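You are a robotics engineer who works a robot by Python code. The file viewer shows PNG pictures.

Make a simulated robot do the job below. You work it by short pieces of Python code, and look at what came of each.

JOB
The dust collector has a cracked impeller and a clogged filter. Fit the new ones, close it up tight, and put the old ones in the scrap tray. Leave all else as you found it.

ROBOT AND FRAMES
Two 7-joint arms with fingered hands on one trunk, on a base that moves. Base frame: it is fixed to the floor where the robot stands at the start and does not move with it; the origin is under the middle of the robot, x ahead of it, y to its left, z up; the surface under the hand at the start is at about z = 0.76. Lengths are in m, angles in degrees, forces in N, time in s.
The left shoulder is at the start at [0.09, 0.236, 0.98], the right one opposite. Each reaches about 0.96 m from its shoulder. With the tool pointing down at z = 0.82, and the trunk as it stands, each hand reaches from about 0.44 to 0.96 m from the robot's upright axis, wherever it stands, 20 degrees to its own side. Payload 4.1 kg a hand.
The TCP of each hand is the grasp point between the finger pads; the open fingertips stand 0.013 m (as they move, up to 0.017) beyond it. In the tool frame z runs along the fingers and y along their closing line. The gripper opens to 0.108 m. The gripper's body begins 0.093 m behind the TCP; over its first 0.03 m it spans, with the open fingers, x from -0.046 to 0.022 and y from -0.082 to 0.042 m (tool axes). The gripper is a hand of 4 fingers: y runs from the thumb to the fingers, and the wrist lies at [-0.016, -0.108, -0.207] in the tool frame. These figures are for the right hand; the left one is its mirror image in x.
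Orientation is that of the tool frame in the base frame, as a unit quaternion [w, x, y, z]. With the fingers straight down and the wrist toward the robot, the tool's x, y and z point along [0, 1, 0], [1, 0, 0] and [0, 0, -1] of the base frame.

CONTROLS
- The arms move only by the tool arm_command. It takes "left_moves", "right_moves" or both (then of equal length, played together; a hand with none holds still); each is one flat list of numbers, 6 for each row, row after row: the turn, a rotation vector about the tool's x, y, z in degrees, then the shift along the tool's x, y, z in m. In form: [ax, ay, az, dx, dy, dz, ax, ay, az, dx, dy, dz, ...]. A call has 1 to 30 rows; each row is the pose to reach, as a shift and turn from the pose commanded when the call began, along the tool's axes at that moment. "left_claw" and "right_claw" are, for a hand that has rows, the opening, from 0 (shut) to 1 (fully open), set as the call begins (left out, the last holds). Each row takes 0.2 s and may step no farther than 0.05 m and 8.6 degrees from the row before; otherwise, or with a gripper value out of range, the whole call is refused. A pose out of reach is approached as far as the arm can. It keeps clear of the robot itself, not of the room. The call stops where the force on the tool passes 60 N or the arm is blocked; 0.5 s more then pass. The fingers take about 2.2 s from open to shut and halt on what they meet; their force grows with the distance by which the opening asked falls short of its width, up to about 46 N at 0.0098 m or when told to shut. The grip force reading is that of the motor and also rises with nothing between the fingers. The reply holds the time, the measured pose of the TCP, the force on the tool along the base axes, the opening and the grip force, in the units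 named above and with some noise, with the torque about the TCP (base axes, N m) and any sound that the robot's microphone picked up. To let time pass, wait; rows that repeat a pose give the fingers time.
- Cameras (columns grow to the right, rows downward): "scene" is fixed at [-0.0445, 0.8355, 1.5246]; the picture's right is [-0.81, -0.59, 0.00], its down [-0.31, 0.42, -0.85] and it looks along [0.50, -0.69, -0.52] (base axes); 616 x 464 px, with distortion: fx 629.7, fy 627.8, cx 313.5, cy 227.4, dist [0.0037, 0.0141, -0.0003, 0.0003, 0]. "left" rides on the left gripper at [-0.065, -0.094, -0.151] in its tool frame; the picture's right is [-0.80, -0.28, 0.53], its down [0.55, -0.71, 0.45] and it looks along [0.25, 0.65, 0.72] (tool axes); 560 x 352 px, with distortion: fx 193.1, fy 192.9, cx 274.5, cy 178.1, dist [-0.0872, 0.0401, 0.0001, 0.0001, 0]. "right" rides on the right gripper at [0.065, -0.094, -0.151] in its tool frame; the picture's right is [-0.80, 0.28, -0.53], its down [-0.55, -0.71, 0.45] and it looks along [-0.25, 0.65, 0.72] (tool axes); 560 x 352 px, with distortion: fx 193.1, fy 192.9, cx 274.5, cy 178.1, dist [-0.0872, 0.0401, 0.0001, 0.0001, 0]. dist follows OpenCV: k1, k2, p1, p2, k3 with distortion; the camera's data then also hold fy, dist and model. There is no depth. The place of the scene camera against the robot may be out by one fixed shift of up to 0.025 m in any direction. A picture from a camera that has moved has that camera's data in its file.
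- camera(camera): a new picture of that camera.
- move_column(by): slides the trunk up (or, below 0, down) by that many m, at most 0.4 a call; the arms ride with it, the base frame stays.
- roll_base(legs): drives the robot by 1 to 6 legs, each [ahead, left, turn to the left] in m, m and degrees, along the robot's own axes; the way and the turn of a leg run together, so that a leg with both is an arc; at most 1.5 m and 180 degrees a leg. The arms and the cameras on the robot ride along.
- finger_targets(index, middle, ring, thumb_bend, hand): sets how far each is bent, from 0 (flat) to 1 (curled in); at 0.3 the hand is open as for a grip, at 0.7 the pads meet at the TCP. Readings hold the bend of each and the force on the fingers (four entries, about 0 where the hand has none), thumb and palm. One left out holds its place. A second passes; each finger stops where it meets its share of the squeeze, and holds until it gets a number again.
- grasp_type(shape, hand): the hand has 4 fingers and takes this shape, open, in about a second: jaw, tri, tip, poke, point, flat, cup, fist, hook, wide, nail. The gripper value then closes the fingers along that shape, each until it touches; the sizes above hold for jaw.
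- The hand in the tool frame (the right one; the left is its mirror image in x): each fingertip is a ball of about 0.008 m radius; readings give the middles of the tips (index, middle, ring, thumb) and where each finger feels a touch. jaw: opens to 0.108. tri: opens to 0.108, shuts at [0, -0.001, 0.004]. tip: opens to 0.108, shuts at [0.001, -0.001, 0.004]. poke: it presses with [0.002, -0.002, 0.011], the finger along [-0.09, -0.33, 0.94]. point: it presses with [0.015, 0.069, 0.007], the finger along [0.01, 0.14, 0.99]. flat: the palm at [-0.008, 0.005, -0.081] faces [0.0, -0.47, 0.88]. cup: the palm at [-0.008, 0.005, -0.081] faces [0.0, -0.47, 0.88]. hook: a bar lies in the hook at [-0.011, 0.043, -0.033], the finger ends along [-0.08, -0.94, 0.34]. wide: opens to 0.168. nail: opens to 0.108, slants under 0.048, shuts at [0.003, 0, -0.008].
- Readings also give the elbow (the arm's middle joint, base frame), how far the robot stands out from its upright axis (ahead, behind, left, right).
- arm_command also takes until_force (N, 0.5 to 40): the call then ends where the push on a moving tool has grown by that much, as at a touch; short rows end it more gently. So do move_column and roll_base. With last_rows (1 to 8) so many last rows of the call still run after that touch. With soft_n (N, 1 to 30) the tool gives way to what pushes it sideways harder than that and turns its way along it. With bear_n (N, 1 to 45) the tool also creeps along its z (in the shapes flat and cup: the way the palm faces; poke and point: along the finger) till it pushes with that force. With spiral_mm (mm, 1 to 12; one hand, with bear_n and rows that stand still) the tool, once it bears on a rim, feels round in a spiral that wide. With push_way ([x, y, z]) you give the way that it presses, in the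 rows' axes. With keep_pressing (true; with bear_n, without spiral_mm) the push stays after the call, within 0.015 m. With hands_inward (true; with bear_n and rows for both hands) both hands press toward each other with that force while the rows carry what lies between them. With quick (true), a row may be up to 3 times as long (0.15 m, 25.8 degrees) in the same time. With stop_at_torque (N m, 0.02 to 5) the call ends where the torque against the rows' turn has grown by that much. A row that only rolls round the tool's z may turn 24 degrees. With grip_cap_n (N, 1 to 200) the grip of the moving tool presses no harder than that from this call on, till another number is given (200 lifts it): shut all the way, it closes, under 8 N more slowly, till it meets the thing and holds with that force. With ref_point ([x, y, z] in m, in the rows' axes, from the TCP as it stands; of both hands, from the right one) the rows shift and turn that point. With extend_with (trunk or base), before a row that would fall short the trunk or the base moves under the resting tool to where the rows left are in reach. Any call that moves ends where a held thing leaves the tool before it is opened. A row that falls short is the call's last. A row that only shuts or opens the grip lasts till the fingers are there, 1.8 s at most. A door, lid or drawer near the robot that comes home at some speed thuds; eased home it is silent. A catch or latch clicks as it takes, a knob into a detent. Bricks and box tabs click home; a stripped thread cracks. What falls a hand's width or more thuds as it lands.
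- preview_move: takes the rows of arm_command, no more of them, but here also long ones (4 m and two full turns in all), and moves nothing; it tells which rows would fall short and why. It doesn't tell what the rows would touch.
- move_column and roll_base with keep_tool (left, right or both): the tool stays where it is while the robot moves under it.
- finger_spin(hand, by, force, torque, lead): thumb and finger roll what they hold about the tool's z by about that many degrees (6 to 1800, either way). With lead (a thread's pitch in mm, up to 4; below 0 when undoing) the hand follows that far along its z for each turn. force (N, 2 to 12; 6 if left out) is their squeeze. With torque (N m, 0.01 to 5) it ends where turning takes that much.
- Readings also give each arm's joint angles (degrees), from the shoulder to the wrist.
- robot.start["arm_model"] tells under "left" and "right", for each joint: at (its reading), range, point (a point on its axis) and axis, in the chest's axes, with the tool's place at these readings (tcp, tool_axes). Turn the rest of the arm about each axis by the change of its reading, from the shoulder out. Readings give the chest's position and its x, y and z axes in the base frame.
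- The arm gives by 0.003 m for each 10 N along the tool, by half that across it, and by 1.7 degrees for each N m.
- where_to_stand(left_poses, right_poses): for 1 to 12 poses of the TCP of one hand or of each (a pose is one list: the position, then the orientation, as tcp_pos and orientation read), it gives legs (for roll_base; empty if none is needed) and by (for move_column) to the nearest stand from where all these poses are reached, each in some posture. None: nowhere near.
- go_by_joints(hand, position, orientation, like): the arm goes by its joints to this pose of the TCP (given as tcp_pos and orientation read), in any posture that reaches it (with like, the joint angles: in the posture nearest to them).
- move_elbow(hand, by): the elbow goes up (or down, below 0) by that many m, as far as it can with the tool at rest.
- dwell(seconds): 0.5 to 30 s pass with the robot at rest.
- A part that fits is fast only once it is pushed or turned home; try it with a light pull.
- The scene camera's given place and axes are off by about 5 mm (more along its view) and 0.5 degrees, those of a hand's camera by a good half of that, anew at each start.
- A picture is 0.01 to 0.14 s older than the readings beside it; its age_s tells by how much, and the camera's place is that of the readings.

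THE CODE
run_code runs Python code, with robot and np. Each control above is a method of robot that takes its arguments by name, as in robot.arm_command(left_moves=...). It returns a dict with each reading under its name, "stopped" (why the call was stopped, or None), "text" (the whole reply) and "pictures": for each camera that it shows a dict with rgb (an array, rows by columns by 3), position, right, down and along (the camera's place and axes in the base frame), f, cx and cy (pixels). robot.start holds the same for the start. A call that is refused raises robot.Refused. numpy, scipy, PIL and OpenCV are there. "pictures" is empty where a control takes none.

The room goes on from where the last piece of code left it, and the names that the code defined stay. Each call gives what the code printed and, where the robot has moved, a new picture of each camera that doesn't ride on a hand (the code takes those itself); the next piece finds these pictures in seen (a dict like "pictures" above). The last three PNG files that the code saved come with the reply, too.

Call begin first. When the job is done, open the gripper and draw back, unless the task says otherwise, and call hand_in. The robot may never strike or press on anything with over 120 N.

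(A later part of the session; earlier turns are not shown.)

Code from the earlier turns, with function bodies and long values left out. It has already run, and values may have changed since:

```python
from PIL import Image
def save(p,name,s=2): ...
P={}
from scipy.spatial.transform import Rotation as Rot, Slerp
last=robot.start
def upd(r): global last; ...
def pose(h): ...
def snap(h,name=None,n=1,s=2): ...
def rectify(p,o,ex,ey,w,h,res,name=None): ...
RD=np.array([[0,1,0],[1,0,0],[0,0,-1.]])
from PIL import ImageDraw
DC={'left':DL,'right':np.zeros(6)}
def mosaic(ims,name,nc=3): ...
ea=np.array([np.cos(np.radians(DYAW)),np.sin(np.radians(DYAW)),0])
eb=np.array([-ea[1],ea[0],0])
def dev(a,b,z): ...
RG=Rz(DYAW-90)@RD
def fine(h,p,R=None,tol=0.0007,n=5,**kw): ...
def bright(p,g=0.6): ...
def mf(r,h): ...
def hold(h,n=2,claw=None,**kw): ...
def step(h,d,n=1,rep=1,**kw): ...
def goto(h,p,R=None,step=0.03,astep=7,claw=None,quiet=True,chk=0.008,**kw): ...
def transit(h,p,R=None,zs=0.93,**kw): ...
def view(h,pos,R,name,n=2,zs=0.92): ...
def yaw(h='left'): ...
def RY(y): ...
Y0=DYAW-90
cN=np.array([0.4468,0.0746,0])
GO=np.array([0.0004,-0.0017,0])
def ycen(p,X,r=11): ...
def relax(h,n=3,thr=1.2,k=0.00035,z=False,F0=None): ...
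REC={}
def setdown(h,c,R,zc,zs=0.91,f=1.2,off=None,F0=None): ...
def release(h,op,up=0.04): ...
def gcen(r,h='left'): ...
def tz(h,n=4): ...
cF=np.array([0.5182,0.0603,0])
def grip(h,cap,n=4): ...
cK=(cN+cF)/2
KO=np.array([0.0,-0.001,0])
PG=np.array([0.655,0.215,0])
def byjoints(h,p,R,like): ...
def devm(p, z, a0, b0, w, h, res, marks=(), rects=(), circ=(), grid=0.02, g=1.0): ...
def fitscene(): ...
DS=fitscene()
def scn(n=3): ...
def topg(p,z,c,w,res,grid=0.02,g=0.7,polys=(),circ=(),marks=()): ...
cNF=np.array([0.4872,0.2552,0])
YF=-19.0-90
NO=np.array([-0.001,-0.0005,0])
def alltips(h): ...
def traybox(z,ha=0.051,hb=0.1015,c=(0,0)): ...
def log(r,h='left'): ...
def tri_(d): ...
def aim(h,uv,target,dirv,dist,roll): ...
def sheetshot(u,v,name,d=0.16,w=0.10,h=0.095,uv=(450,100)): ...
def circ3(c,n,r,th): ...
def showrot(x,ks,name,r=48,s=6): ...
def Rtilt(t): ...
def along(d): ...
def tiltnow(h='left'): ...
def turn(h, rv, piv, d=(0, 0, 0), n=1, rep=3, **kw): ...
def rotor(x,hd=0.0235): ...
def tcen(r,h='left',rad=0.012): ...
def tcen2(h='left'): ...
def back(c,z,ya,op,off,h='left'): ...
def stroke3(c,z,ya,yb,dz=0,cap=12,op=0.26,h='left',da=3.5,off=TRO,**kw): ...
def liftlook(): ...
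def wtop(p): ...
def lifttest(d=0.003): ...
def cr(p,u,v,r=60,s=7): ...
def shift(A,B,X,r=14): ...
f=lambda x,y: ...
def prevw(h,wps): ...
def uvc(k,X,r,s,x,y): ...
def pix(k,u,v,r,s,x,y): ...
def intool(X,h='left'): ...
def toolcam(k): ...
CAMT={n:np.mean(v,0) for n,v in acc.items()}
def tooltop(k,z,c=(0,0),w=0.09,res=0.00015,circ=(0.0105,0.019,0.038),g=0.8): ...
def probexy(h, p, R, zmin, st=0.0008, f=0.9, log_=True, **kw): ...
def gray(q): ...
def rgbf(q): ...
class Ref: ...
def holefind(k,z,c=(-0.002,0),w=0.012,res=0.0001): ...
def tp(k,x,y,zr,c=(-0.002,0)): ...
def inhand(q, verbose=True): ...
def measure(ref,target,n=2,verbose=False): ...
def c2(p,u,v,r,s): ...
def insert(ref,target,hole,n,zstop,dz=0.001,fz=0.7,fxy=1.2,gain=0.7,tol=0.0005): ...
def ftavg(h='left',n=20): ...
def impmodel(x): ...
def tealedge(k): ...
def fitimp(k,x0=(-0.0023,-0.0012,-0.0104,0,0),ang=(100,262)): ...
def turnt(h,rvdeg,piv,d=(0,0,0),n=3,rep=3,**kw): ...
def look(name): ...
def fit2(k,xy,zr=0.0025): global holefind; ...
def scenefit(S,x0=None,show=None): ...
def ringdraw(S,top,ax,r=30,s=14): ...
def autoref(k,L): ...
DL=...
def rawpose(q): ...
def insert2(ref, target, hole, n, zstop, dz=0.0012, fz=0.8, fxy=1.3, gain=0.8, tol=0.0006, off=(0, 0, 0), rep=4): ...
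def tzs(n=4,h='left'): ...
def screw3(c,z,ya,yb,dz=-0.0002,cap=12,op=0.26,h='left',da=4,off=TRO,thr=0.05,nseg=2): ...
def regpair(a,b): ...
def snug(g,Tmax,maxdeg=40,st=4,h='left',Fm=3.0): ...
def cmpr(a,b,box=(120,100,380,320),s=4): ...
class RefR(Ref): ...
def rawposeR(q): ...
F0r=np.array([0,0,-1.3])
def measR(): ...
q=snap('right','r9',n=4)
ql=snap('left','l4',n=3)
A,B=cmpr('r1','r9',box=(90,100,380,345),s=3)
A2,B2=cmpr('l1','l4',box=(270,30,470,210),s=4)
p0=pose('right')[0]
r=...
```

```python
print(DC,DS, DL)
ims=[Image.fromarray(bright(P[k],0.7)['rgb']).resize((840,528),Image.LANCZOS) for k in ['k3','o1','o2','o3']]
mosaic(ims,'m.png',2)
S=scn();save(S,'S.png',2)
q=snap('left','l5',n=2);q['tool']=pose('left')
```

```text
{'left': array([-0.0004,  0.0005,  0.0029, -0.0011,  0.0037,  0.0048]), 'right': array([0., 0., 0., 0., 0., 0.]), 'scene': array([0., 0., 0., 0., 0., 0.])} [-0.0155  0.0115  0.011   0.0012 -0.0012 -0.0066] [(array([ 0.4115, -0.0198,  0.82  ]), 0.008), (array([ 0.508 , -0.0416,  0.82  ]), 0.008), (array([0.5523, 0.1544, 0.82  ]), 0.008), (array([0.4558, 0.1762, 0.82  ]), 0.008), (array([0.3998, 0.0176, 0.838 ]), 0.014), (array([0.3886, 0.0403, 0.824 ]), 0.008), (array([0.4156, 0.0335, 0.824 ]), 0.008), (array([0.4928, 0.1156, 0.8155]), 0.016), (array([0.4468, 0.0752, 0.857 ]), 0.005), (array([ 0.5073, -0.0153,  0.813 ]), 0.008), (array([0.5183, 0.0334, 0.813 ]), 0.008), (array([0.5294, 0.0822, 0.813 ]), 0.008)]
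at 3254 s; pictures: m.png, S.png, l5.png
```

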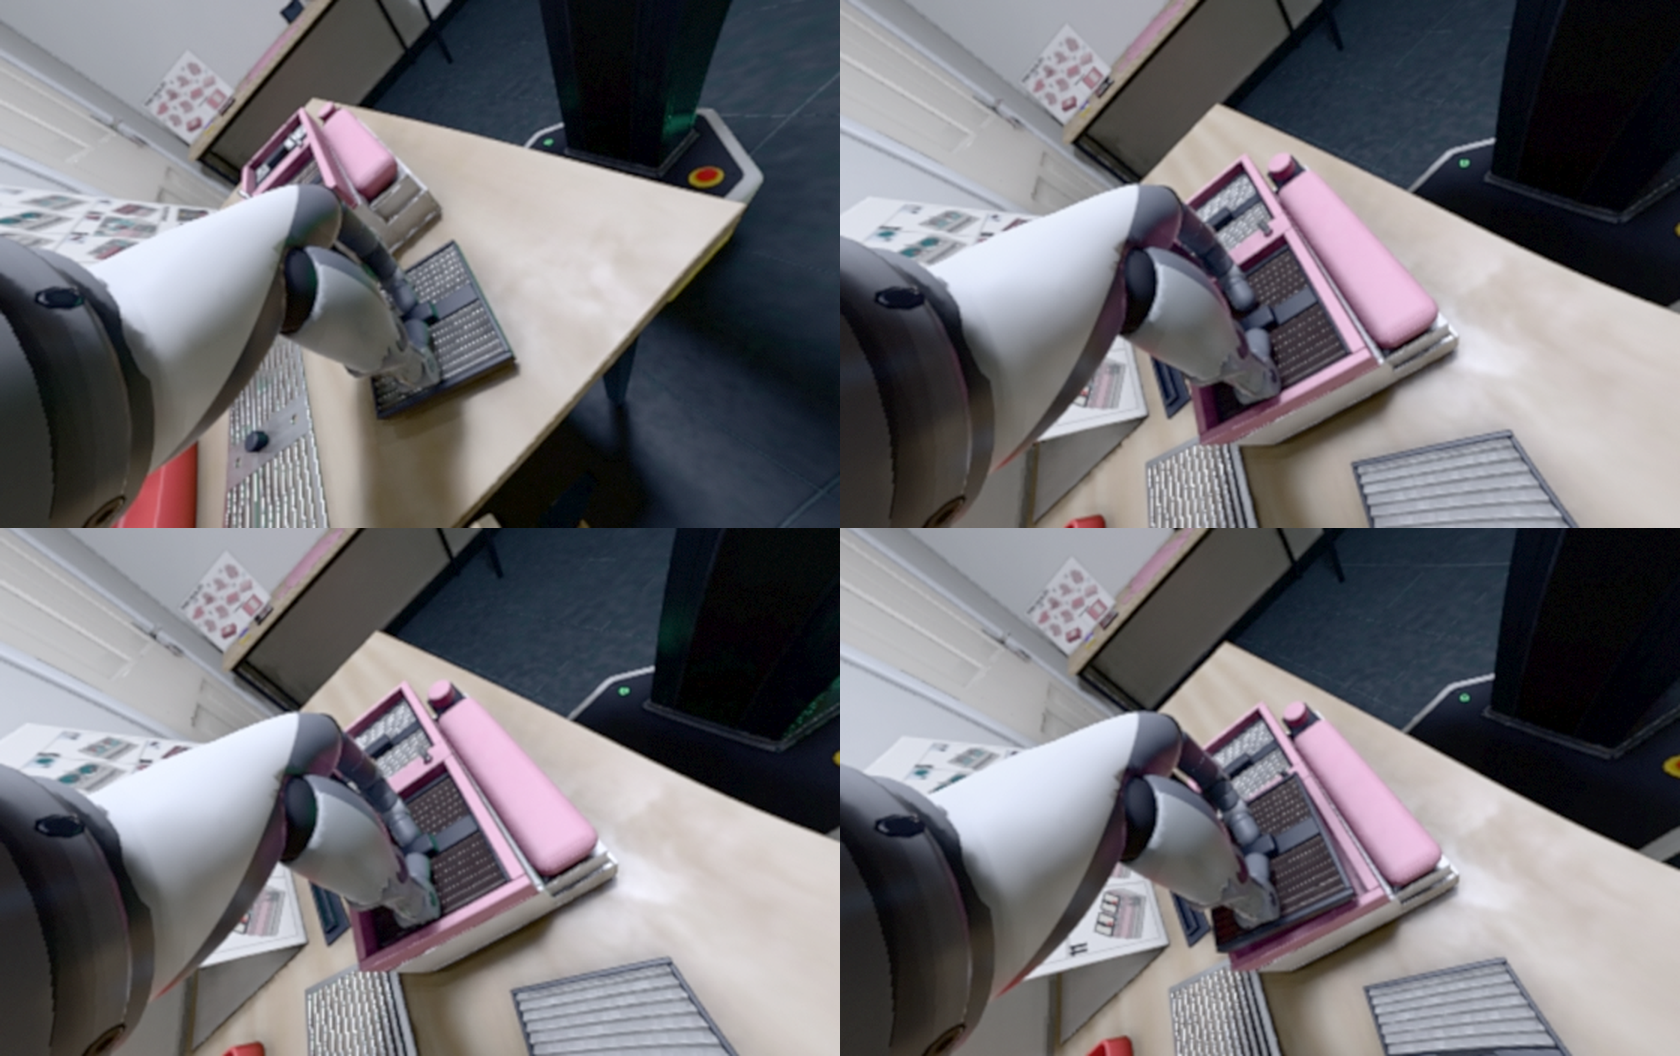

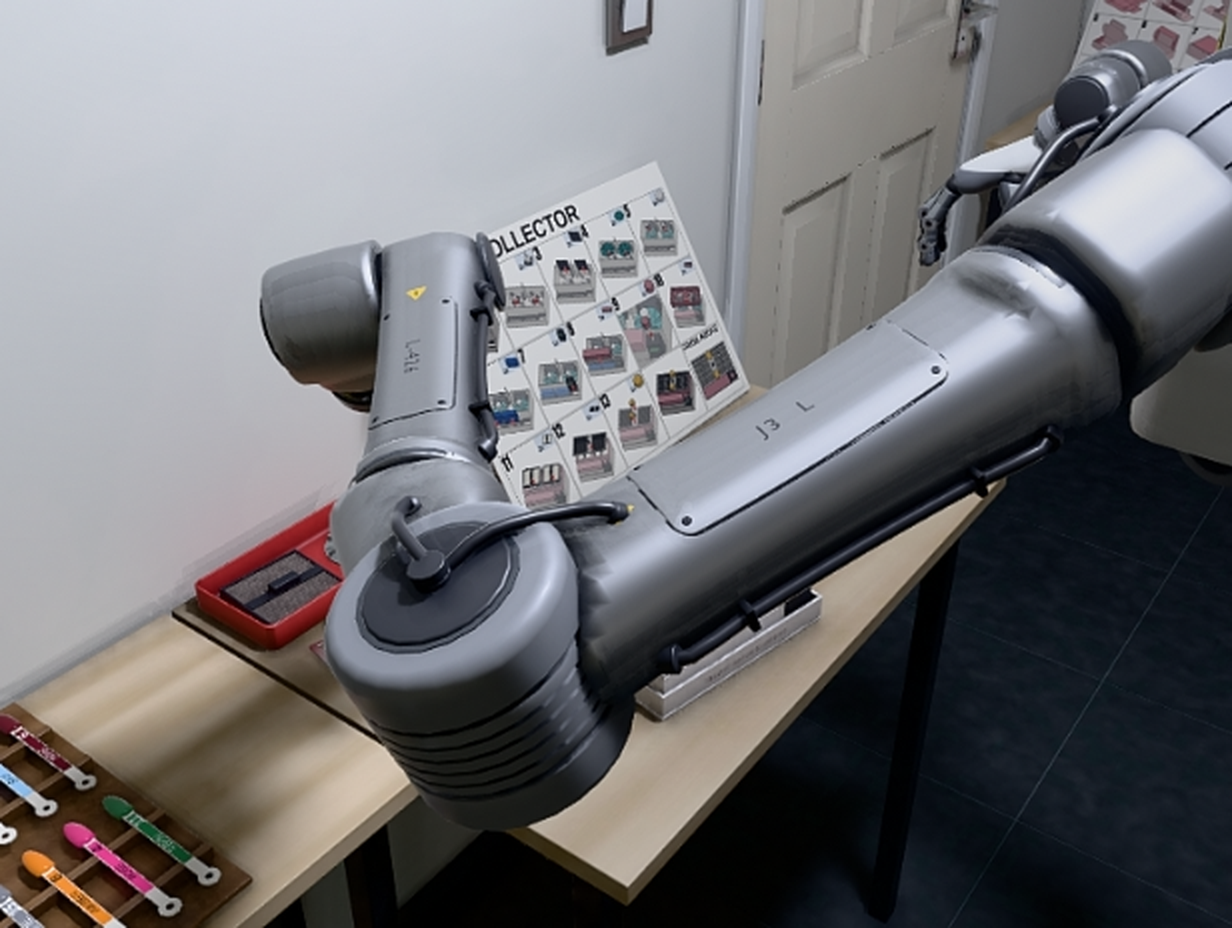

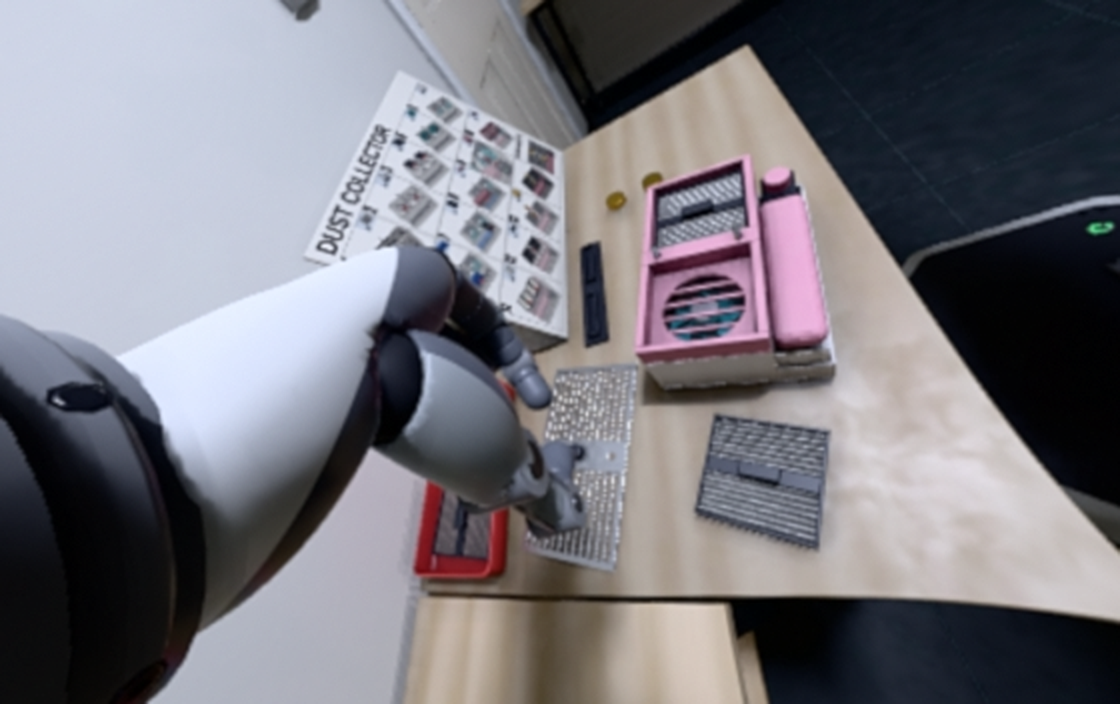

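```python
for k in ['k2','k3','k4','o0','o1','o2','o3']:
    p,R=rawpose(P[k]);P[k]['tool']=(p,R);P[k]['h']='left';print(k,p.round(4),np.degrees(Rot.from_matrix(R@RD.T).as_rotvec()).round(2))
print(last['left_elbow'])
transit('left',[0.4947,0.117,0.90],RG,zs=0.93)
fine('left',[0.4947,0.117,0.862],RG)
q=snap('left','p0',n=4);q['tool']=pose('left');q['h']='left'
print(rawpose(q)[0],last['left_fingertips'])
```

```text
k2 [0.555  0.2885 0.8498] [  1.67   4.89 -34.67]
k3 [0.488  0.2543 0.7803] [   0.22   -0.06 -109.25]
k4 [0.488  0.2543 0.7803] [   0.22   -0.06 -109.25]
o0 [0.4944 0.1168 0.8585] [   0.06   -0.13 -102.47]
o1 [0.4935 0.1167 0.8347] [   0.12   -0.04 -102.78]
o2 [0.4938 0.1171 0.8342] [   0.1     0.11 -102.73]
o3 [0.4955 0.118  0.8632] [   0.14    0.2  -102.64]
[0.2395, 0.5586, 1.1743]
left at [0.495  0.1174 0.8613] err mm [ 0.3  0.4 -0.7] F [0.7, -0.3, -0.5] elbow [0.2988, 0.4699, 1.0923]
[0.4962 0.1163 0.862 ] [[-0.0031, 0.0176, -0.0084], [0.0091, -0.0039, -0.0508], [0.0268, -0.0084, -0.0596], [-0.0012, -0.0189, -0.0089]]
at 3261 s; pictures: scene, p0.png
```

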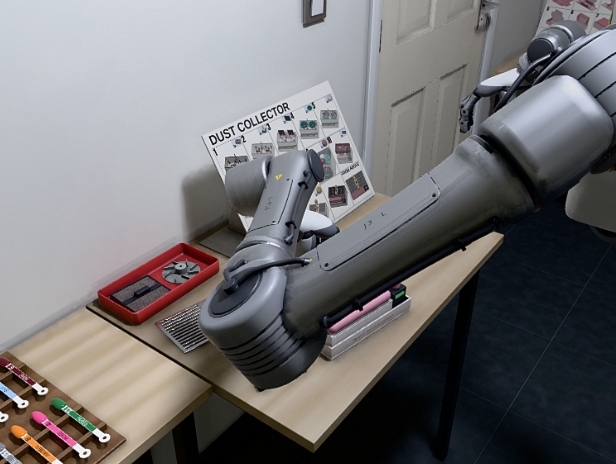

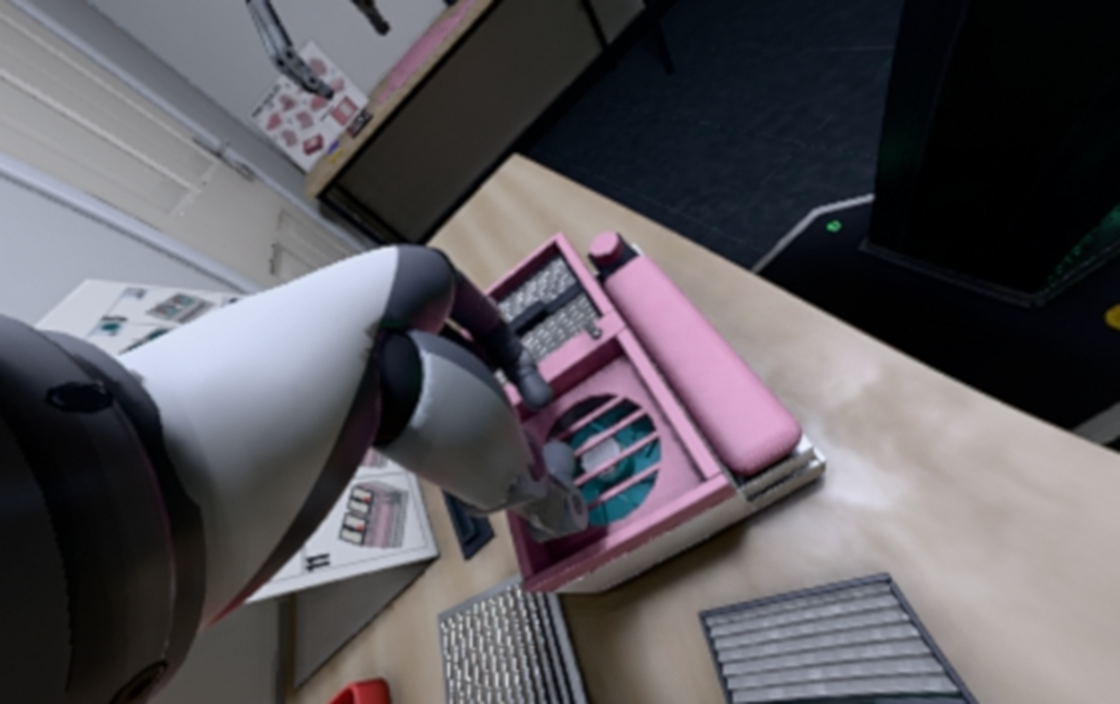

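```python
def camof(k,tool=None):
    q=dict(P[k]);p,R=P[k]['tool'] if tool is None else tool
    q['position']=p+R@CAMT['position']
    for n in ('right','down','along'): q[n]=R@CAMT[n]
    return q
def devtop(q,z,c=(0,0.0527),w=0.12,res=0.00015,boxes=(),g=0.8,txt='',circ=()):
    # picture right = -a ; picture down = +b
    o=dev(c[0]+w/2,c[1]-w/2,z)
    im=Image.fromarray(rectify(bright(q,g),o,-ea,eb,w,w,res));d=ImageDraw.Draw(im)
    f=lambda a,b:((c[0]+w/2-a)/res,(b-(c[1]-w/2))/res)
    for (a0,a1,b0,b1) in boxes:
        d.rectangle([f(a1,b0),f(a0,b1)],outline=(0,255,0))
    for (a,b,r) in circ:
        u,v=f(a,b);d.ellipse([u-r/res,v-r/res,u+r/res,v+r/res],outline=(0,255,0))
    d.text((4,4),txt+' z=%.4f'%z,fill=(255,255,0))
    return im
bx=[(-0.044,0.044,0.0527-0.04475,0.0527+0.04475)]
ims=[devtop(camof('p0'),0.8445,boxes=bx,txt='p0'),devtop(camof('o0'),0.8445,boxes=bx,txt='o0')]
mosaic(ims,'m.png',2)
def tooltopb(k,z,c=(0,0),w=0.12,res=0.00015,half=0.0435,g=0.6):
    im=tooltop(k,z,c=(0,0),w=w,res=res,circ=(),g=g);d=ImageDraw.Draw(im);m=w/2/res
    d.rectangle([m-(c[0]+half)/res,m-(c[1]+half)/res,m-(c[0]-half)/res,m-(c[1]-half)/res],outline=(0,255,0));return im
mosaic([tooltopb('k3',-0.0015,(-0.001,0.0)),tooltopb('o3',-0.0015,(-0.001,-0.0035))],'m2.png',2)
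```

```text
at 3261 s; pictures: m.png, m2.png
```

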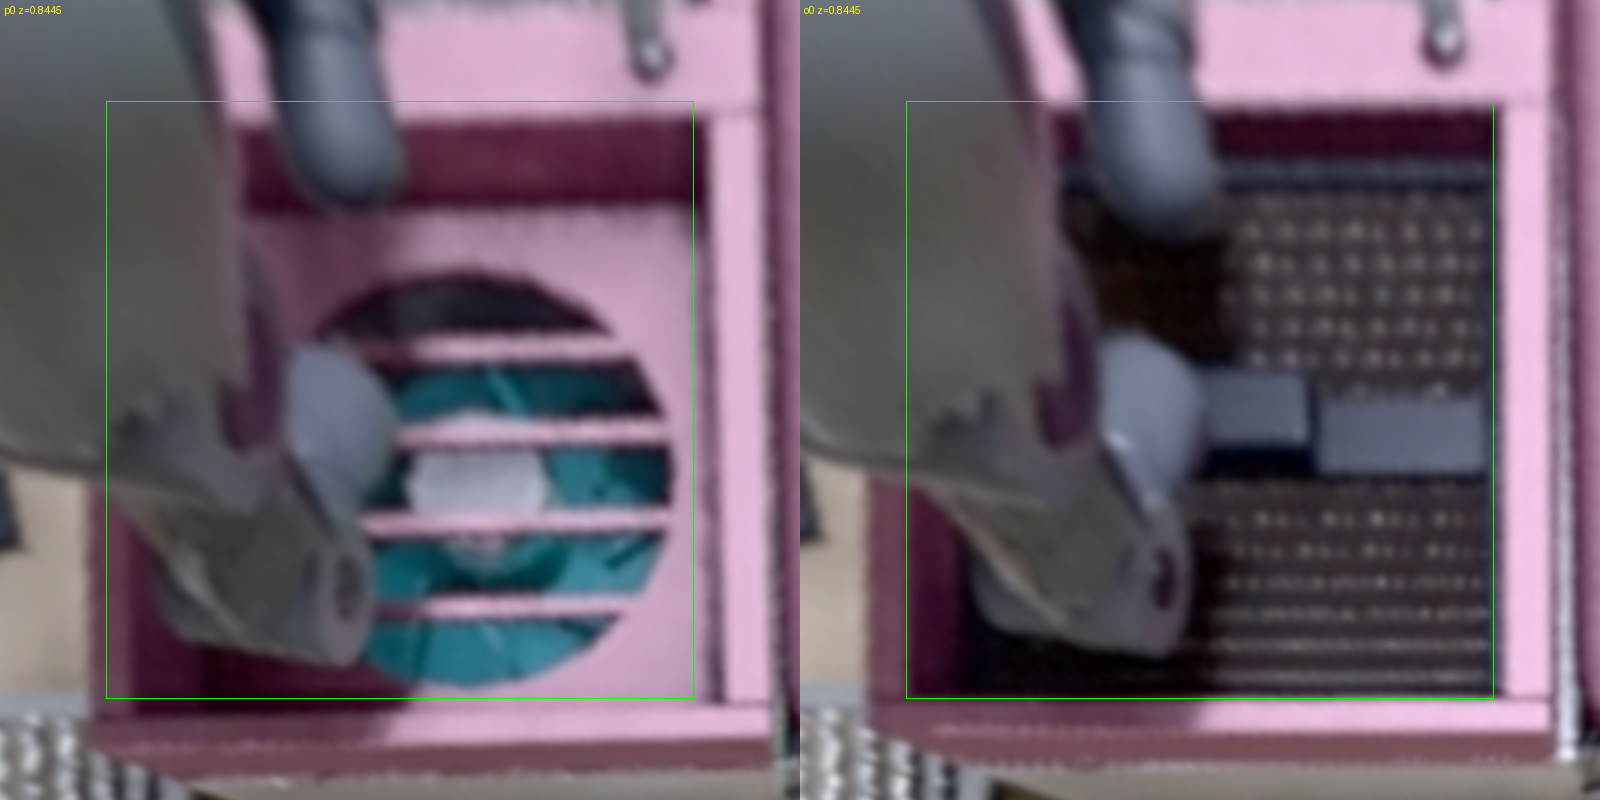

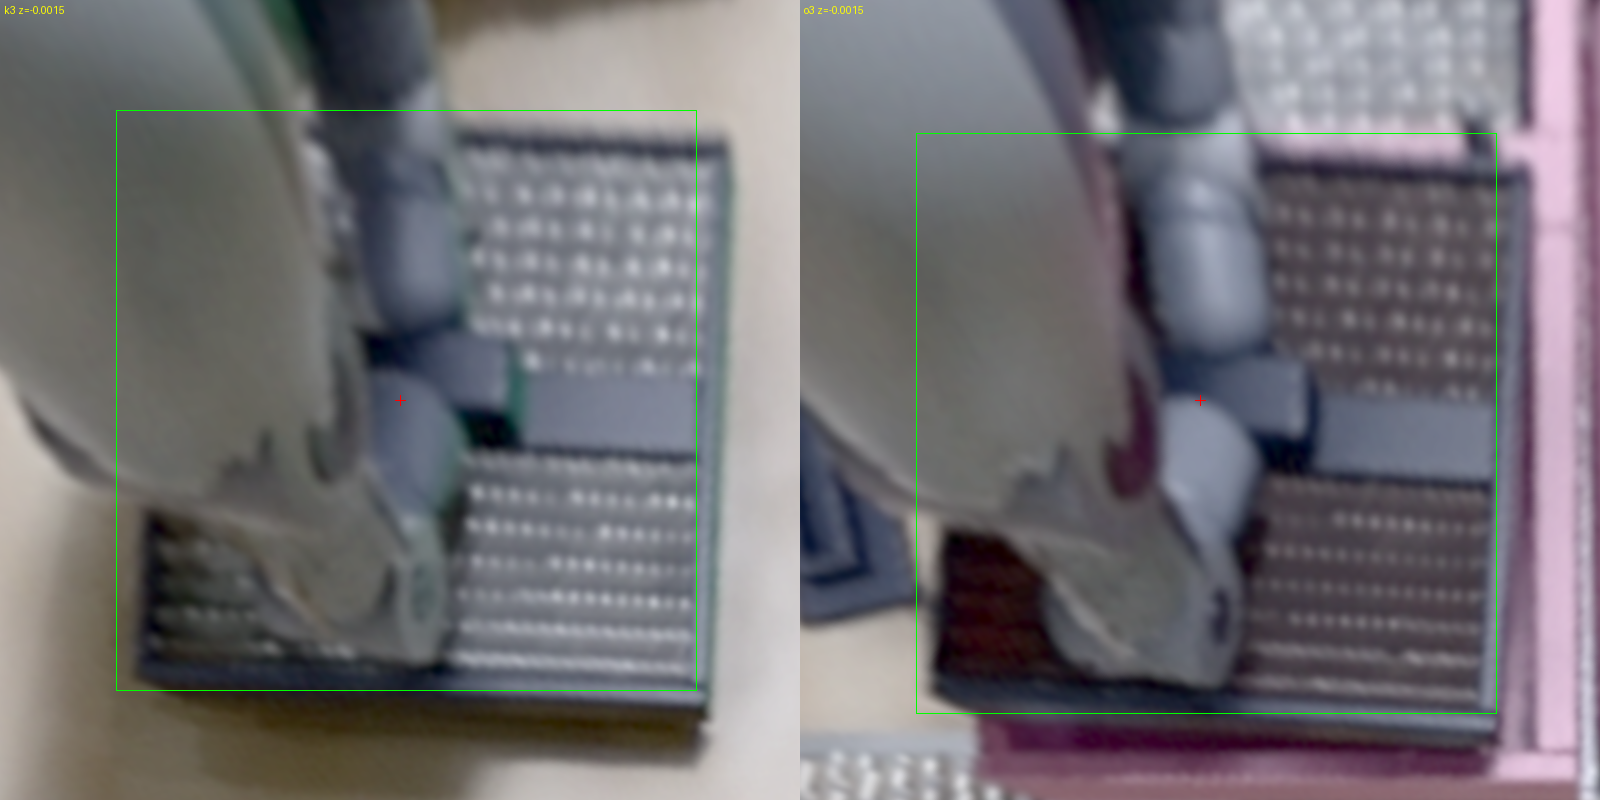

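```python
print(yaw('left'),np.degrees(Rot.from_matrix(P['p0']['tool'][1]@RD.T).as_rotvec()),np.degrees(Rot.from_matrix(rawpose(P['p0'])[1]@RD.T).as_rotvec()))
bx=[(-0.049,0.049,-0.1015,0.1015)]
bx2=[(-0.0925,0.049,-0.1015,0.1015)]
ims=[devtop(camof(k),0.8445,c=(-0.02,0.02),w=0.28,res=0.00035,boxes=bx,txt=k) for k in('p0','o0')]+[devtop(camof(k),0.820,c=(-0.02,0.02),w=0.28,res=0.00035,boxes=bx2,txt=k) for k in('p0','o0')]
mosaic(ims,'m.png',2)
ims=[devtop(camof(k),0.772,c=(-0.02,0.12),w=0.28,res=0.00035,txt=k) for k in('p0','o0')]
mosaic(ims,'m2.png',2)
```

```text
-102.62988065246462 [  -0.       -0.1859 -102.6297] [   0.074    -0.0536 -102.6445]
at 3261 s; pictures: m.png, m2.png
```

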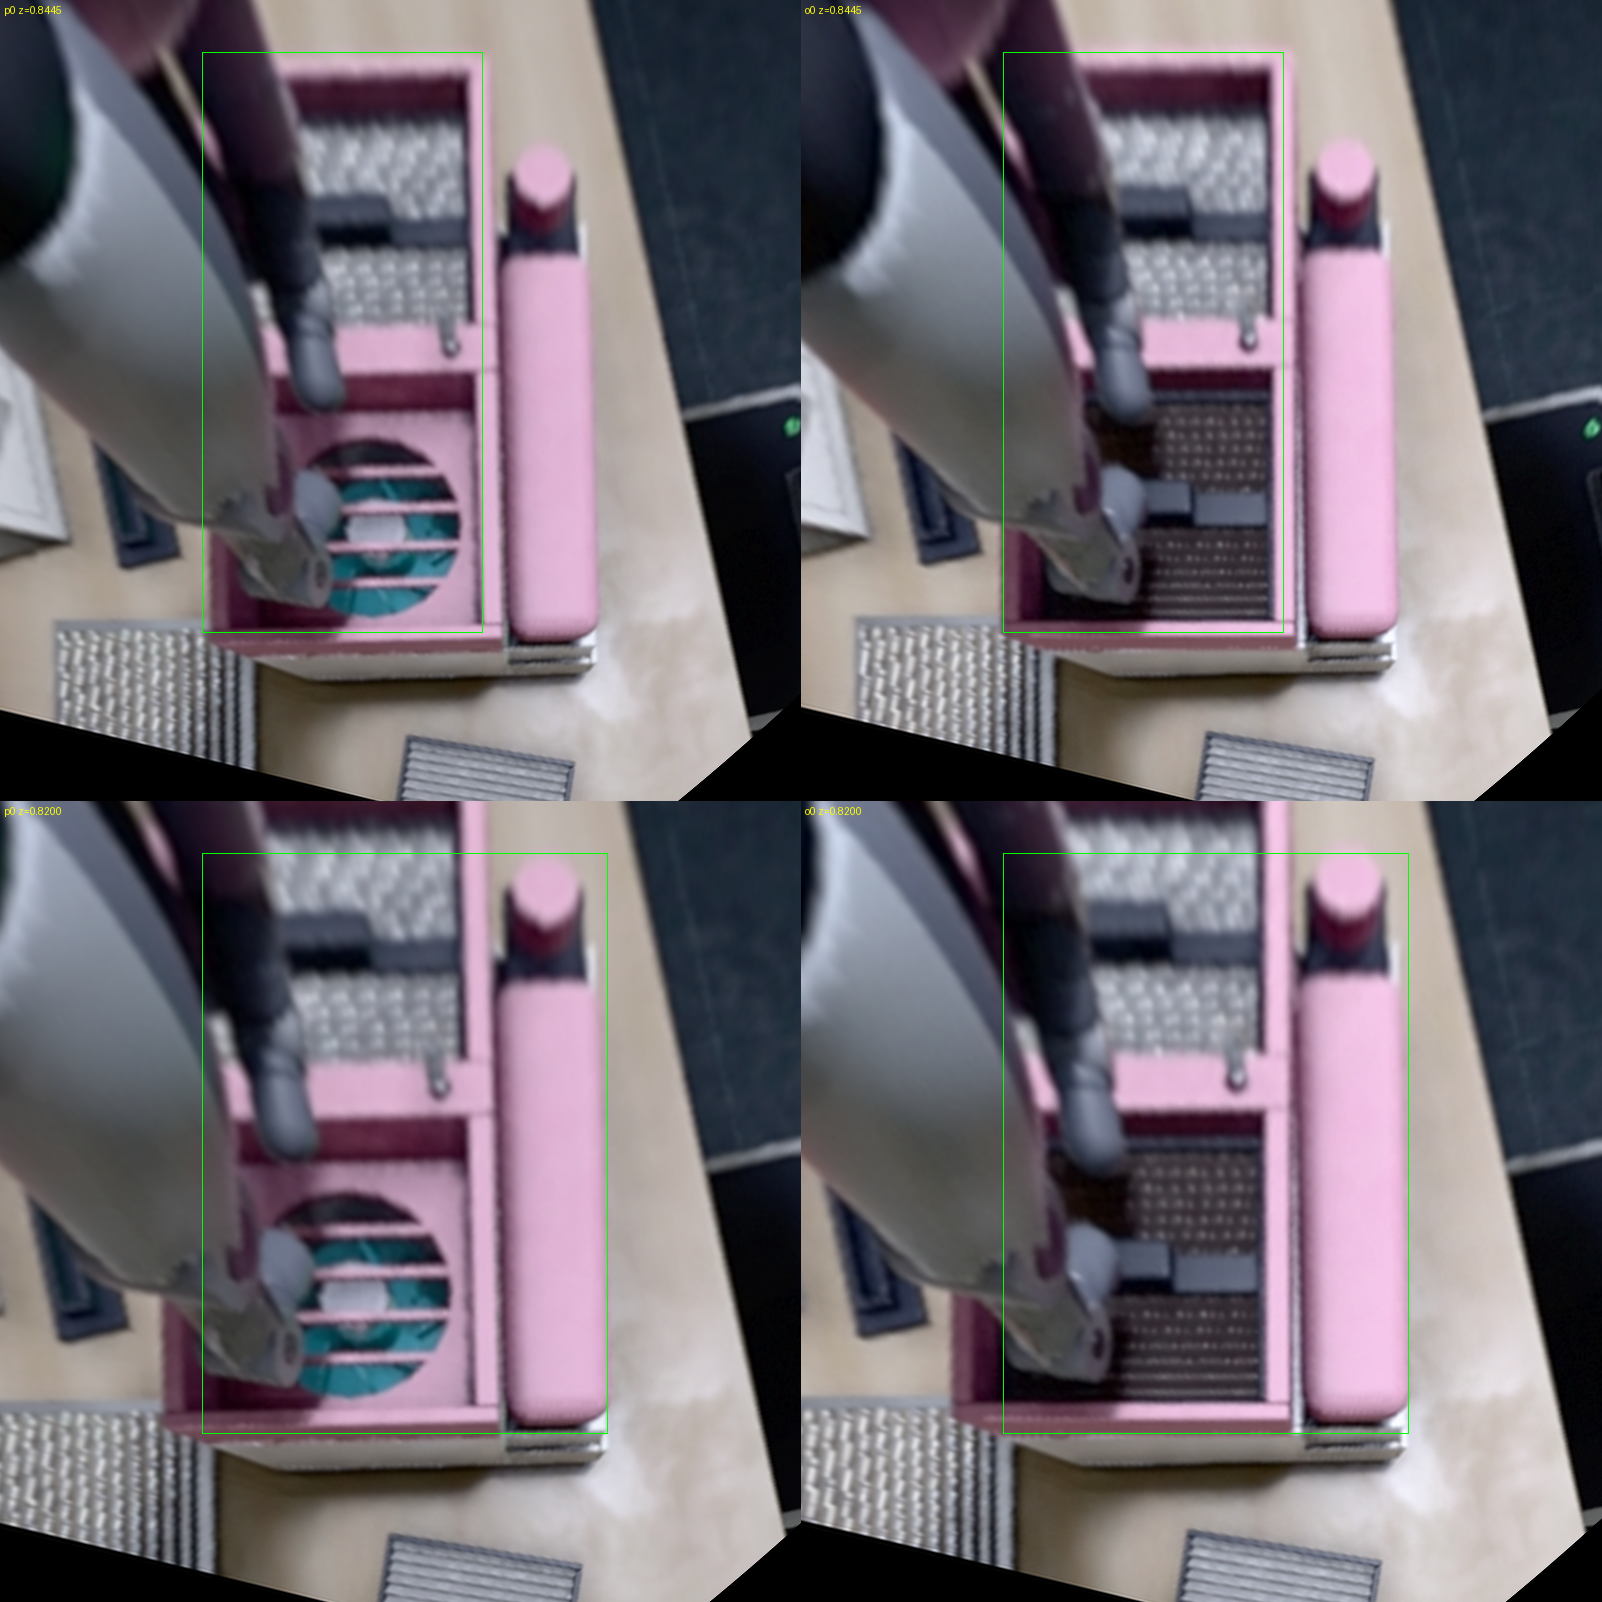

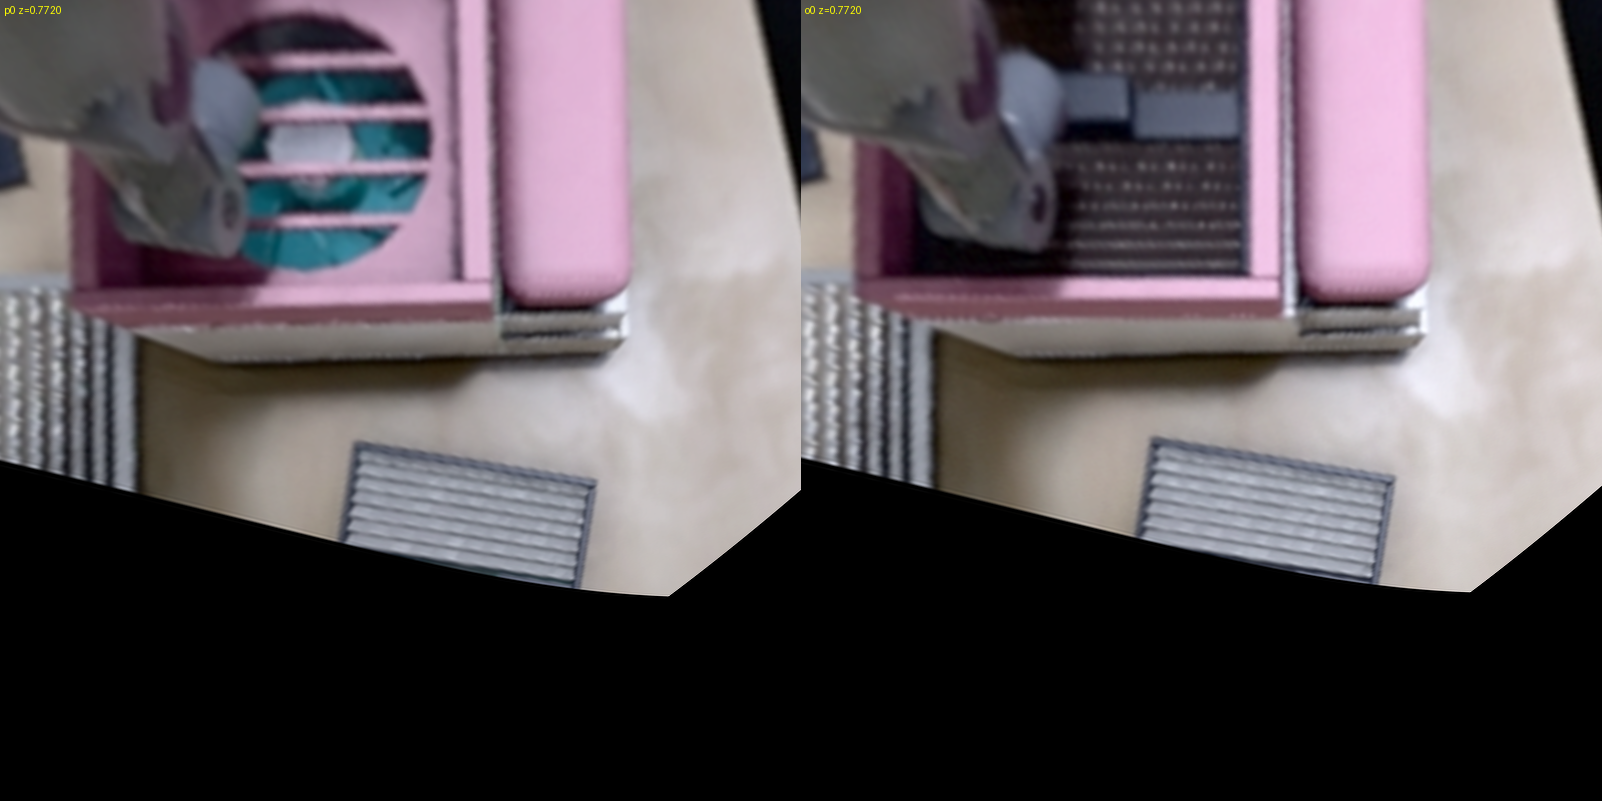

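```python
for k in ['h1','h2','h3','h4','h5','e1','e2','e3','f1','f2','k1','k2']:
    p,R=rawpose(P[k]);print(k,p.round(4),np.degrees(Rot.from_matrix(R@RD.T).as_rotvec()).round(1))
ims=[]
for k in ['h1','h2','h3','h4','h5','e1','e2','e3','f1']:
    im=Image.fromarray(P[k]['rgb']).resize((616,387),Image.LANCZOS);ImageDraw.Draw(im).text((5,5),k,fill=(255,0,0));ims.append(im)
mosaic(ims,'m.png',3)
```

```text
h1 [0.5486 0.0353 0.9205] [  9.1   7.1 -99.8]
h2 [0.5432 0.0847 0.9   ] [  3.7   9.6 -39.7]
h3 [0.5506 0.1393 0.9096] [ -3.5  -4.  -80. ]
h4 [0.556  0.124  0.8849] [  3.5   9.3 -40. ]
h5 [0.5469 0.0586 0.9037] [  8.3   7.6 -99.6]
e1 [0.5401 0.0272 0.9516] [ 13.2  10.8 -99.2]
e2 [0.5416 0.0908 0.9489] [  6.6  14.4 -49.8]
e3 [0.518  0.1314 0.9703] [-0.1 -0.3 -0.2]
f1 [0.5455 0.0356 0.9191] [  9.2   7.3 -99.7]
f2 [0.5423 0.0829 0.9023] [  3.4   9.6 -40.1]
k1 [0.5547 0.2355 0.8523] [  4.4   4.1 -89.9]
k2 [0.555  0.2885 0.8498] [  1.7   4.9 -34.7]
at 3261 s; pictures: m.png
```

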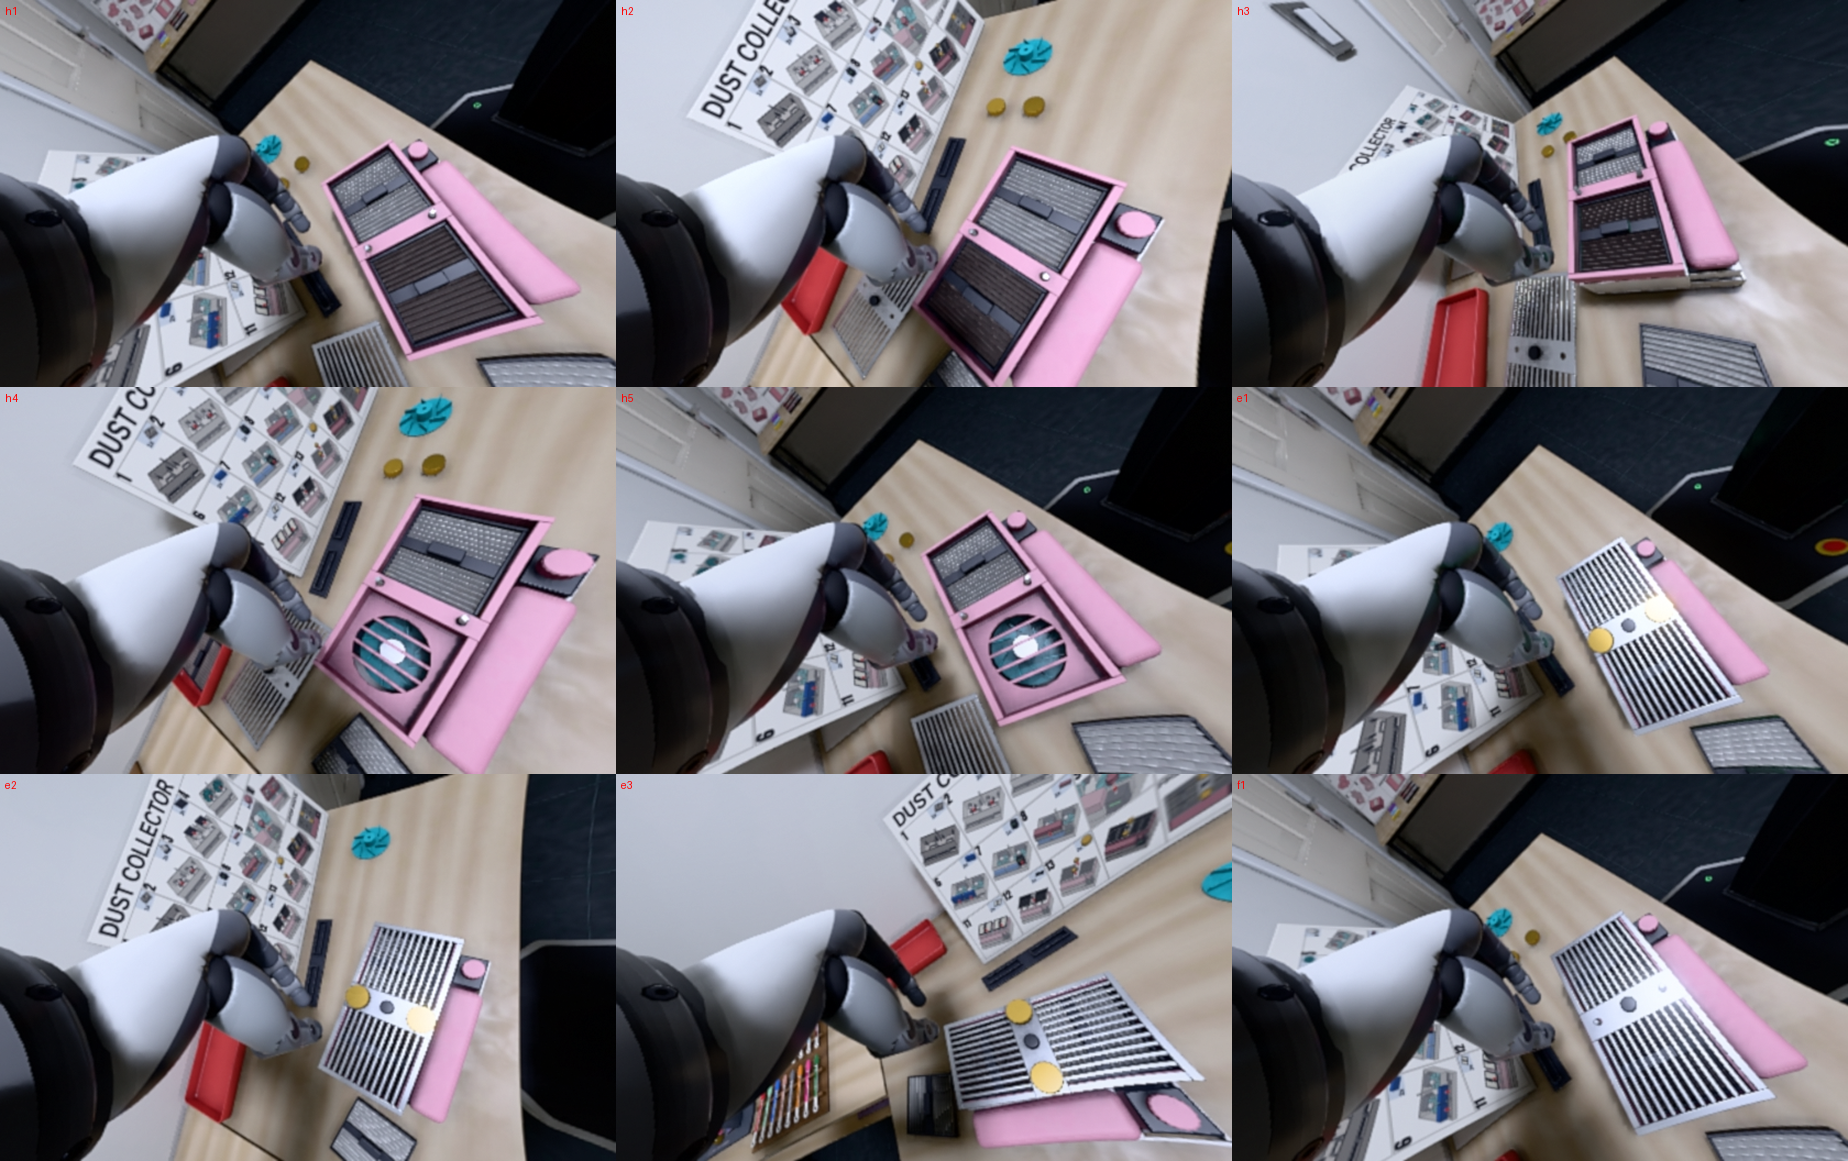

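```python
for k in ['h4','h5','k1','k2','h1','h2','h3','e1','e2','e3','f1','f2']:
    P[k]['tool']=rawpose(P[k]);P[k]['h']='left'
goto('left',[0.50,0.115,0.92],RG)
for k,n in (('h5','p1'),('h4','p2')):
    p,R=P[k]['tool'];view('left',p,R,n,n=4,zs=0.915);print(n,pose('left')[0],last['left_elbow'],last['left_wrist_force'])
bx=[(-0.049,0.049,-0.1015,0.1015)]
ims=[devtop(camof(k),0.8445,c=(-0.02,0.0),w=0.24,res=0.0003,boxes=bx,txt=k,circ=[(0.036,0,0.0035),(-0.036,0,0.0035)]) for k in('p1','h5','p2','h4')]
mosaic(ims,'m.png',2)
```

```text
p1 [0.5475 0.0571 0.9042] [0.3727, 0.4055, 1.1164] [-0.5, 0.3, 0.2]
p2 [0.557  0.1258 0.8858] [0.2935, 0.4435, 1.0644] [0.7, 0.1, -0.2]
at 3269 s; pictures: scene, p1.png, p2.png, m.png
```

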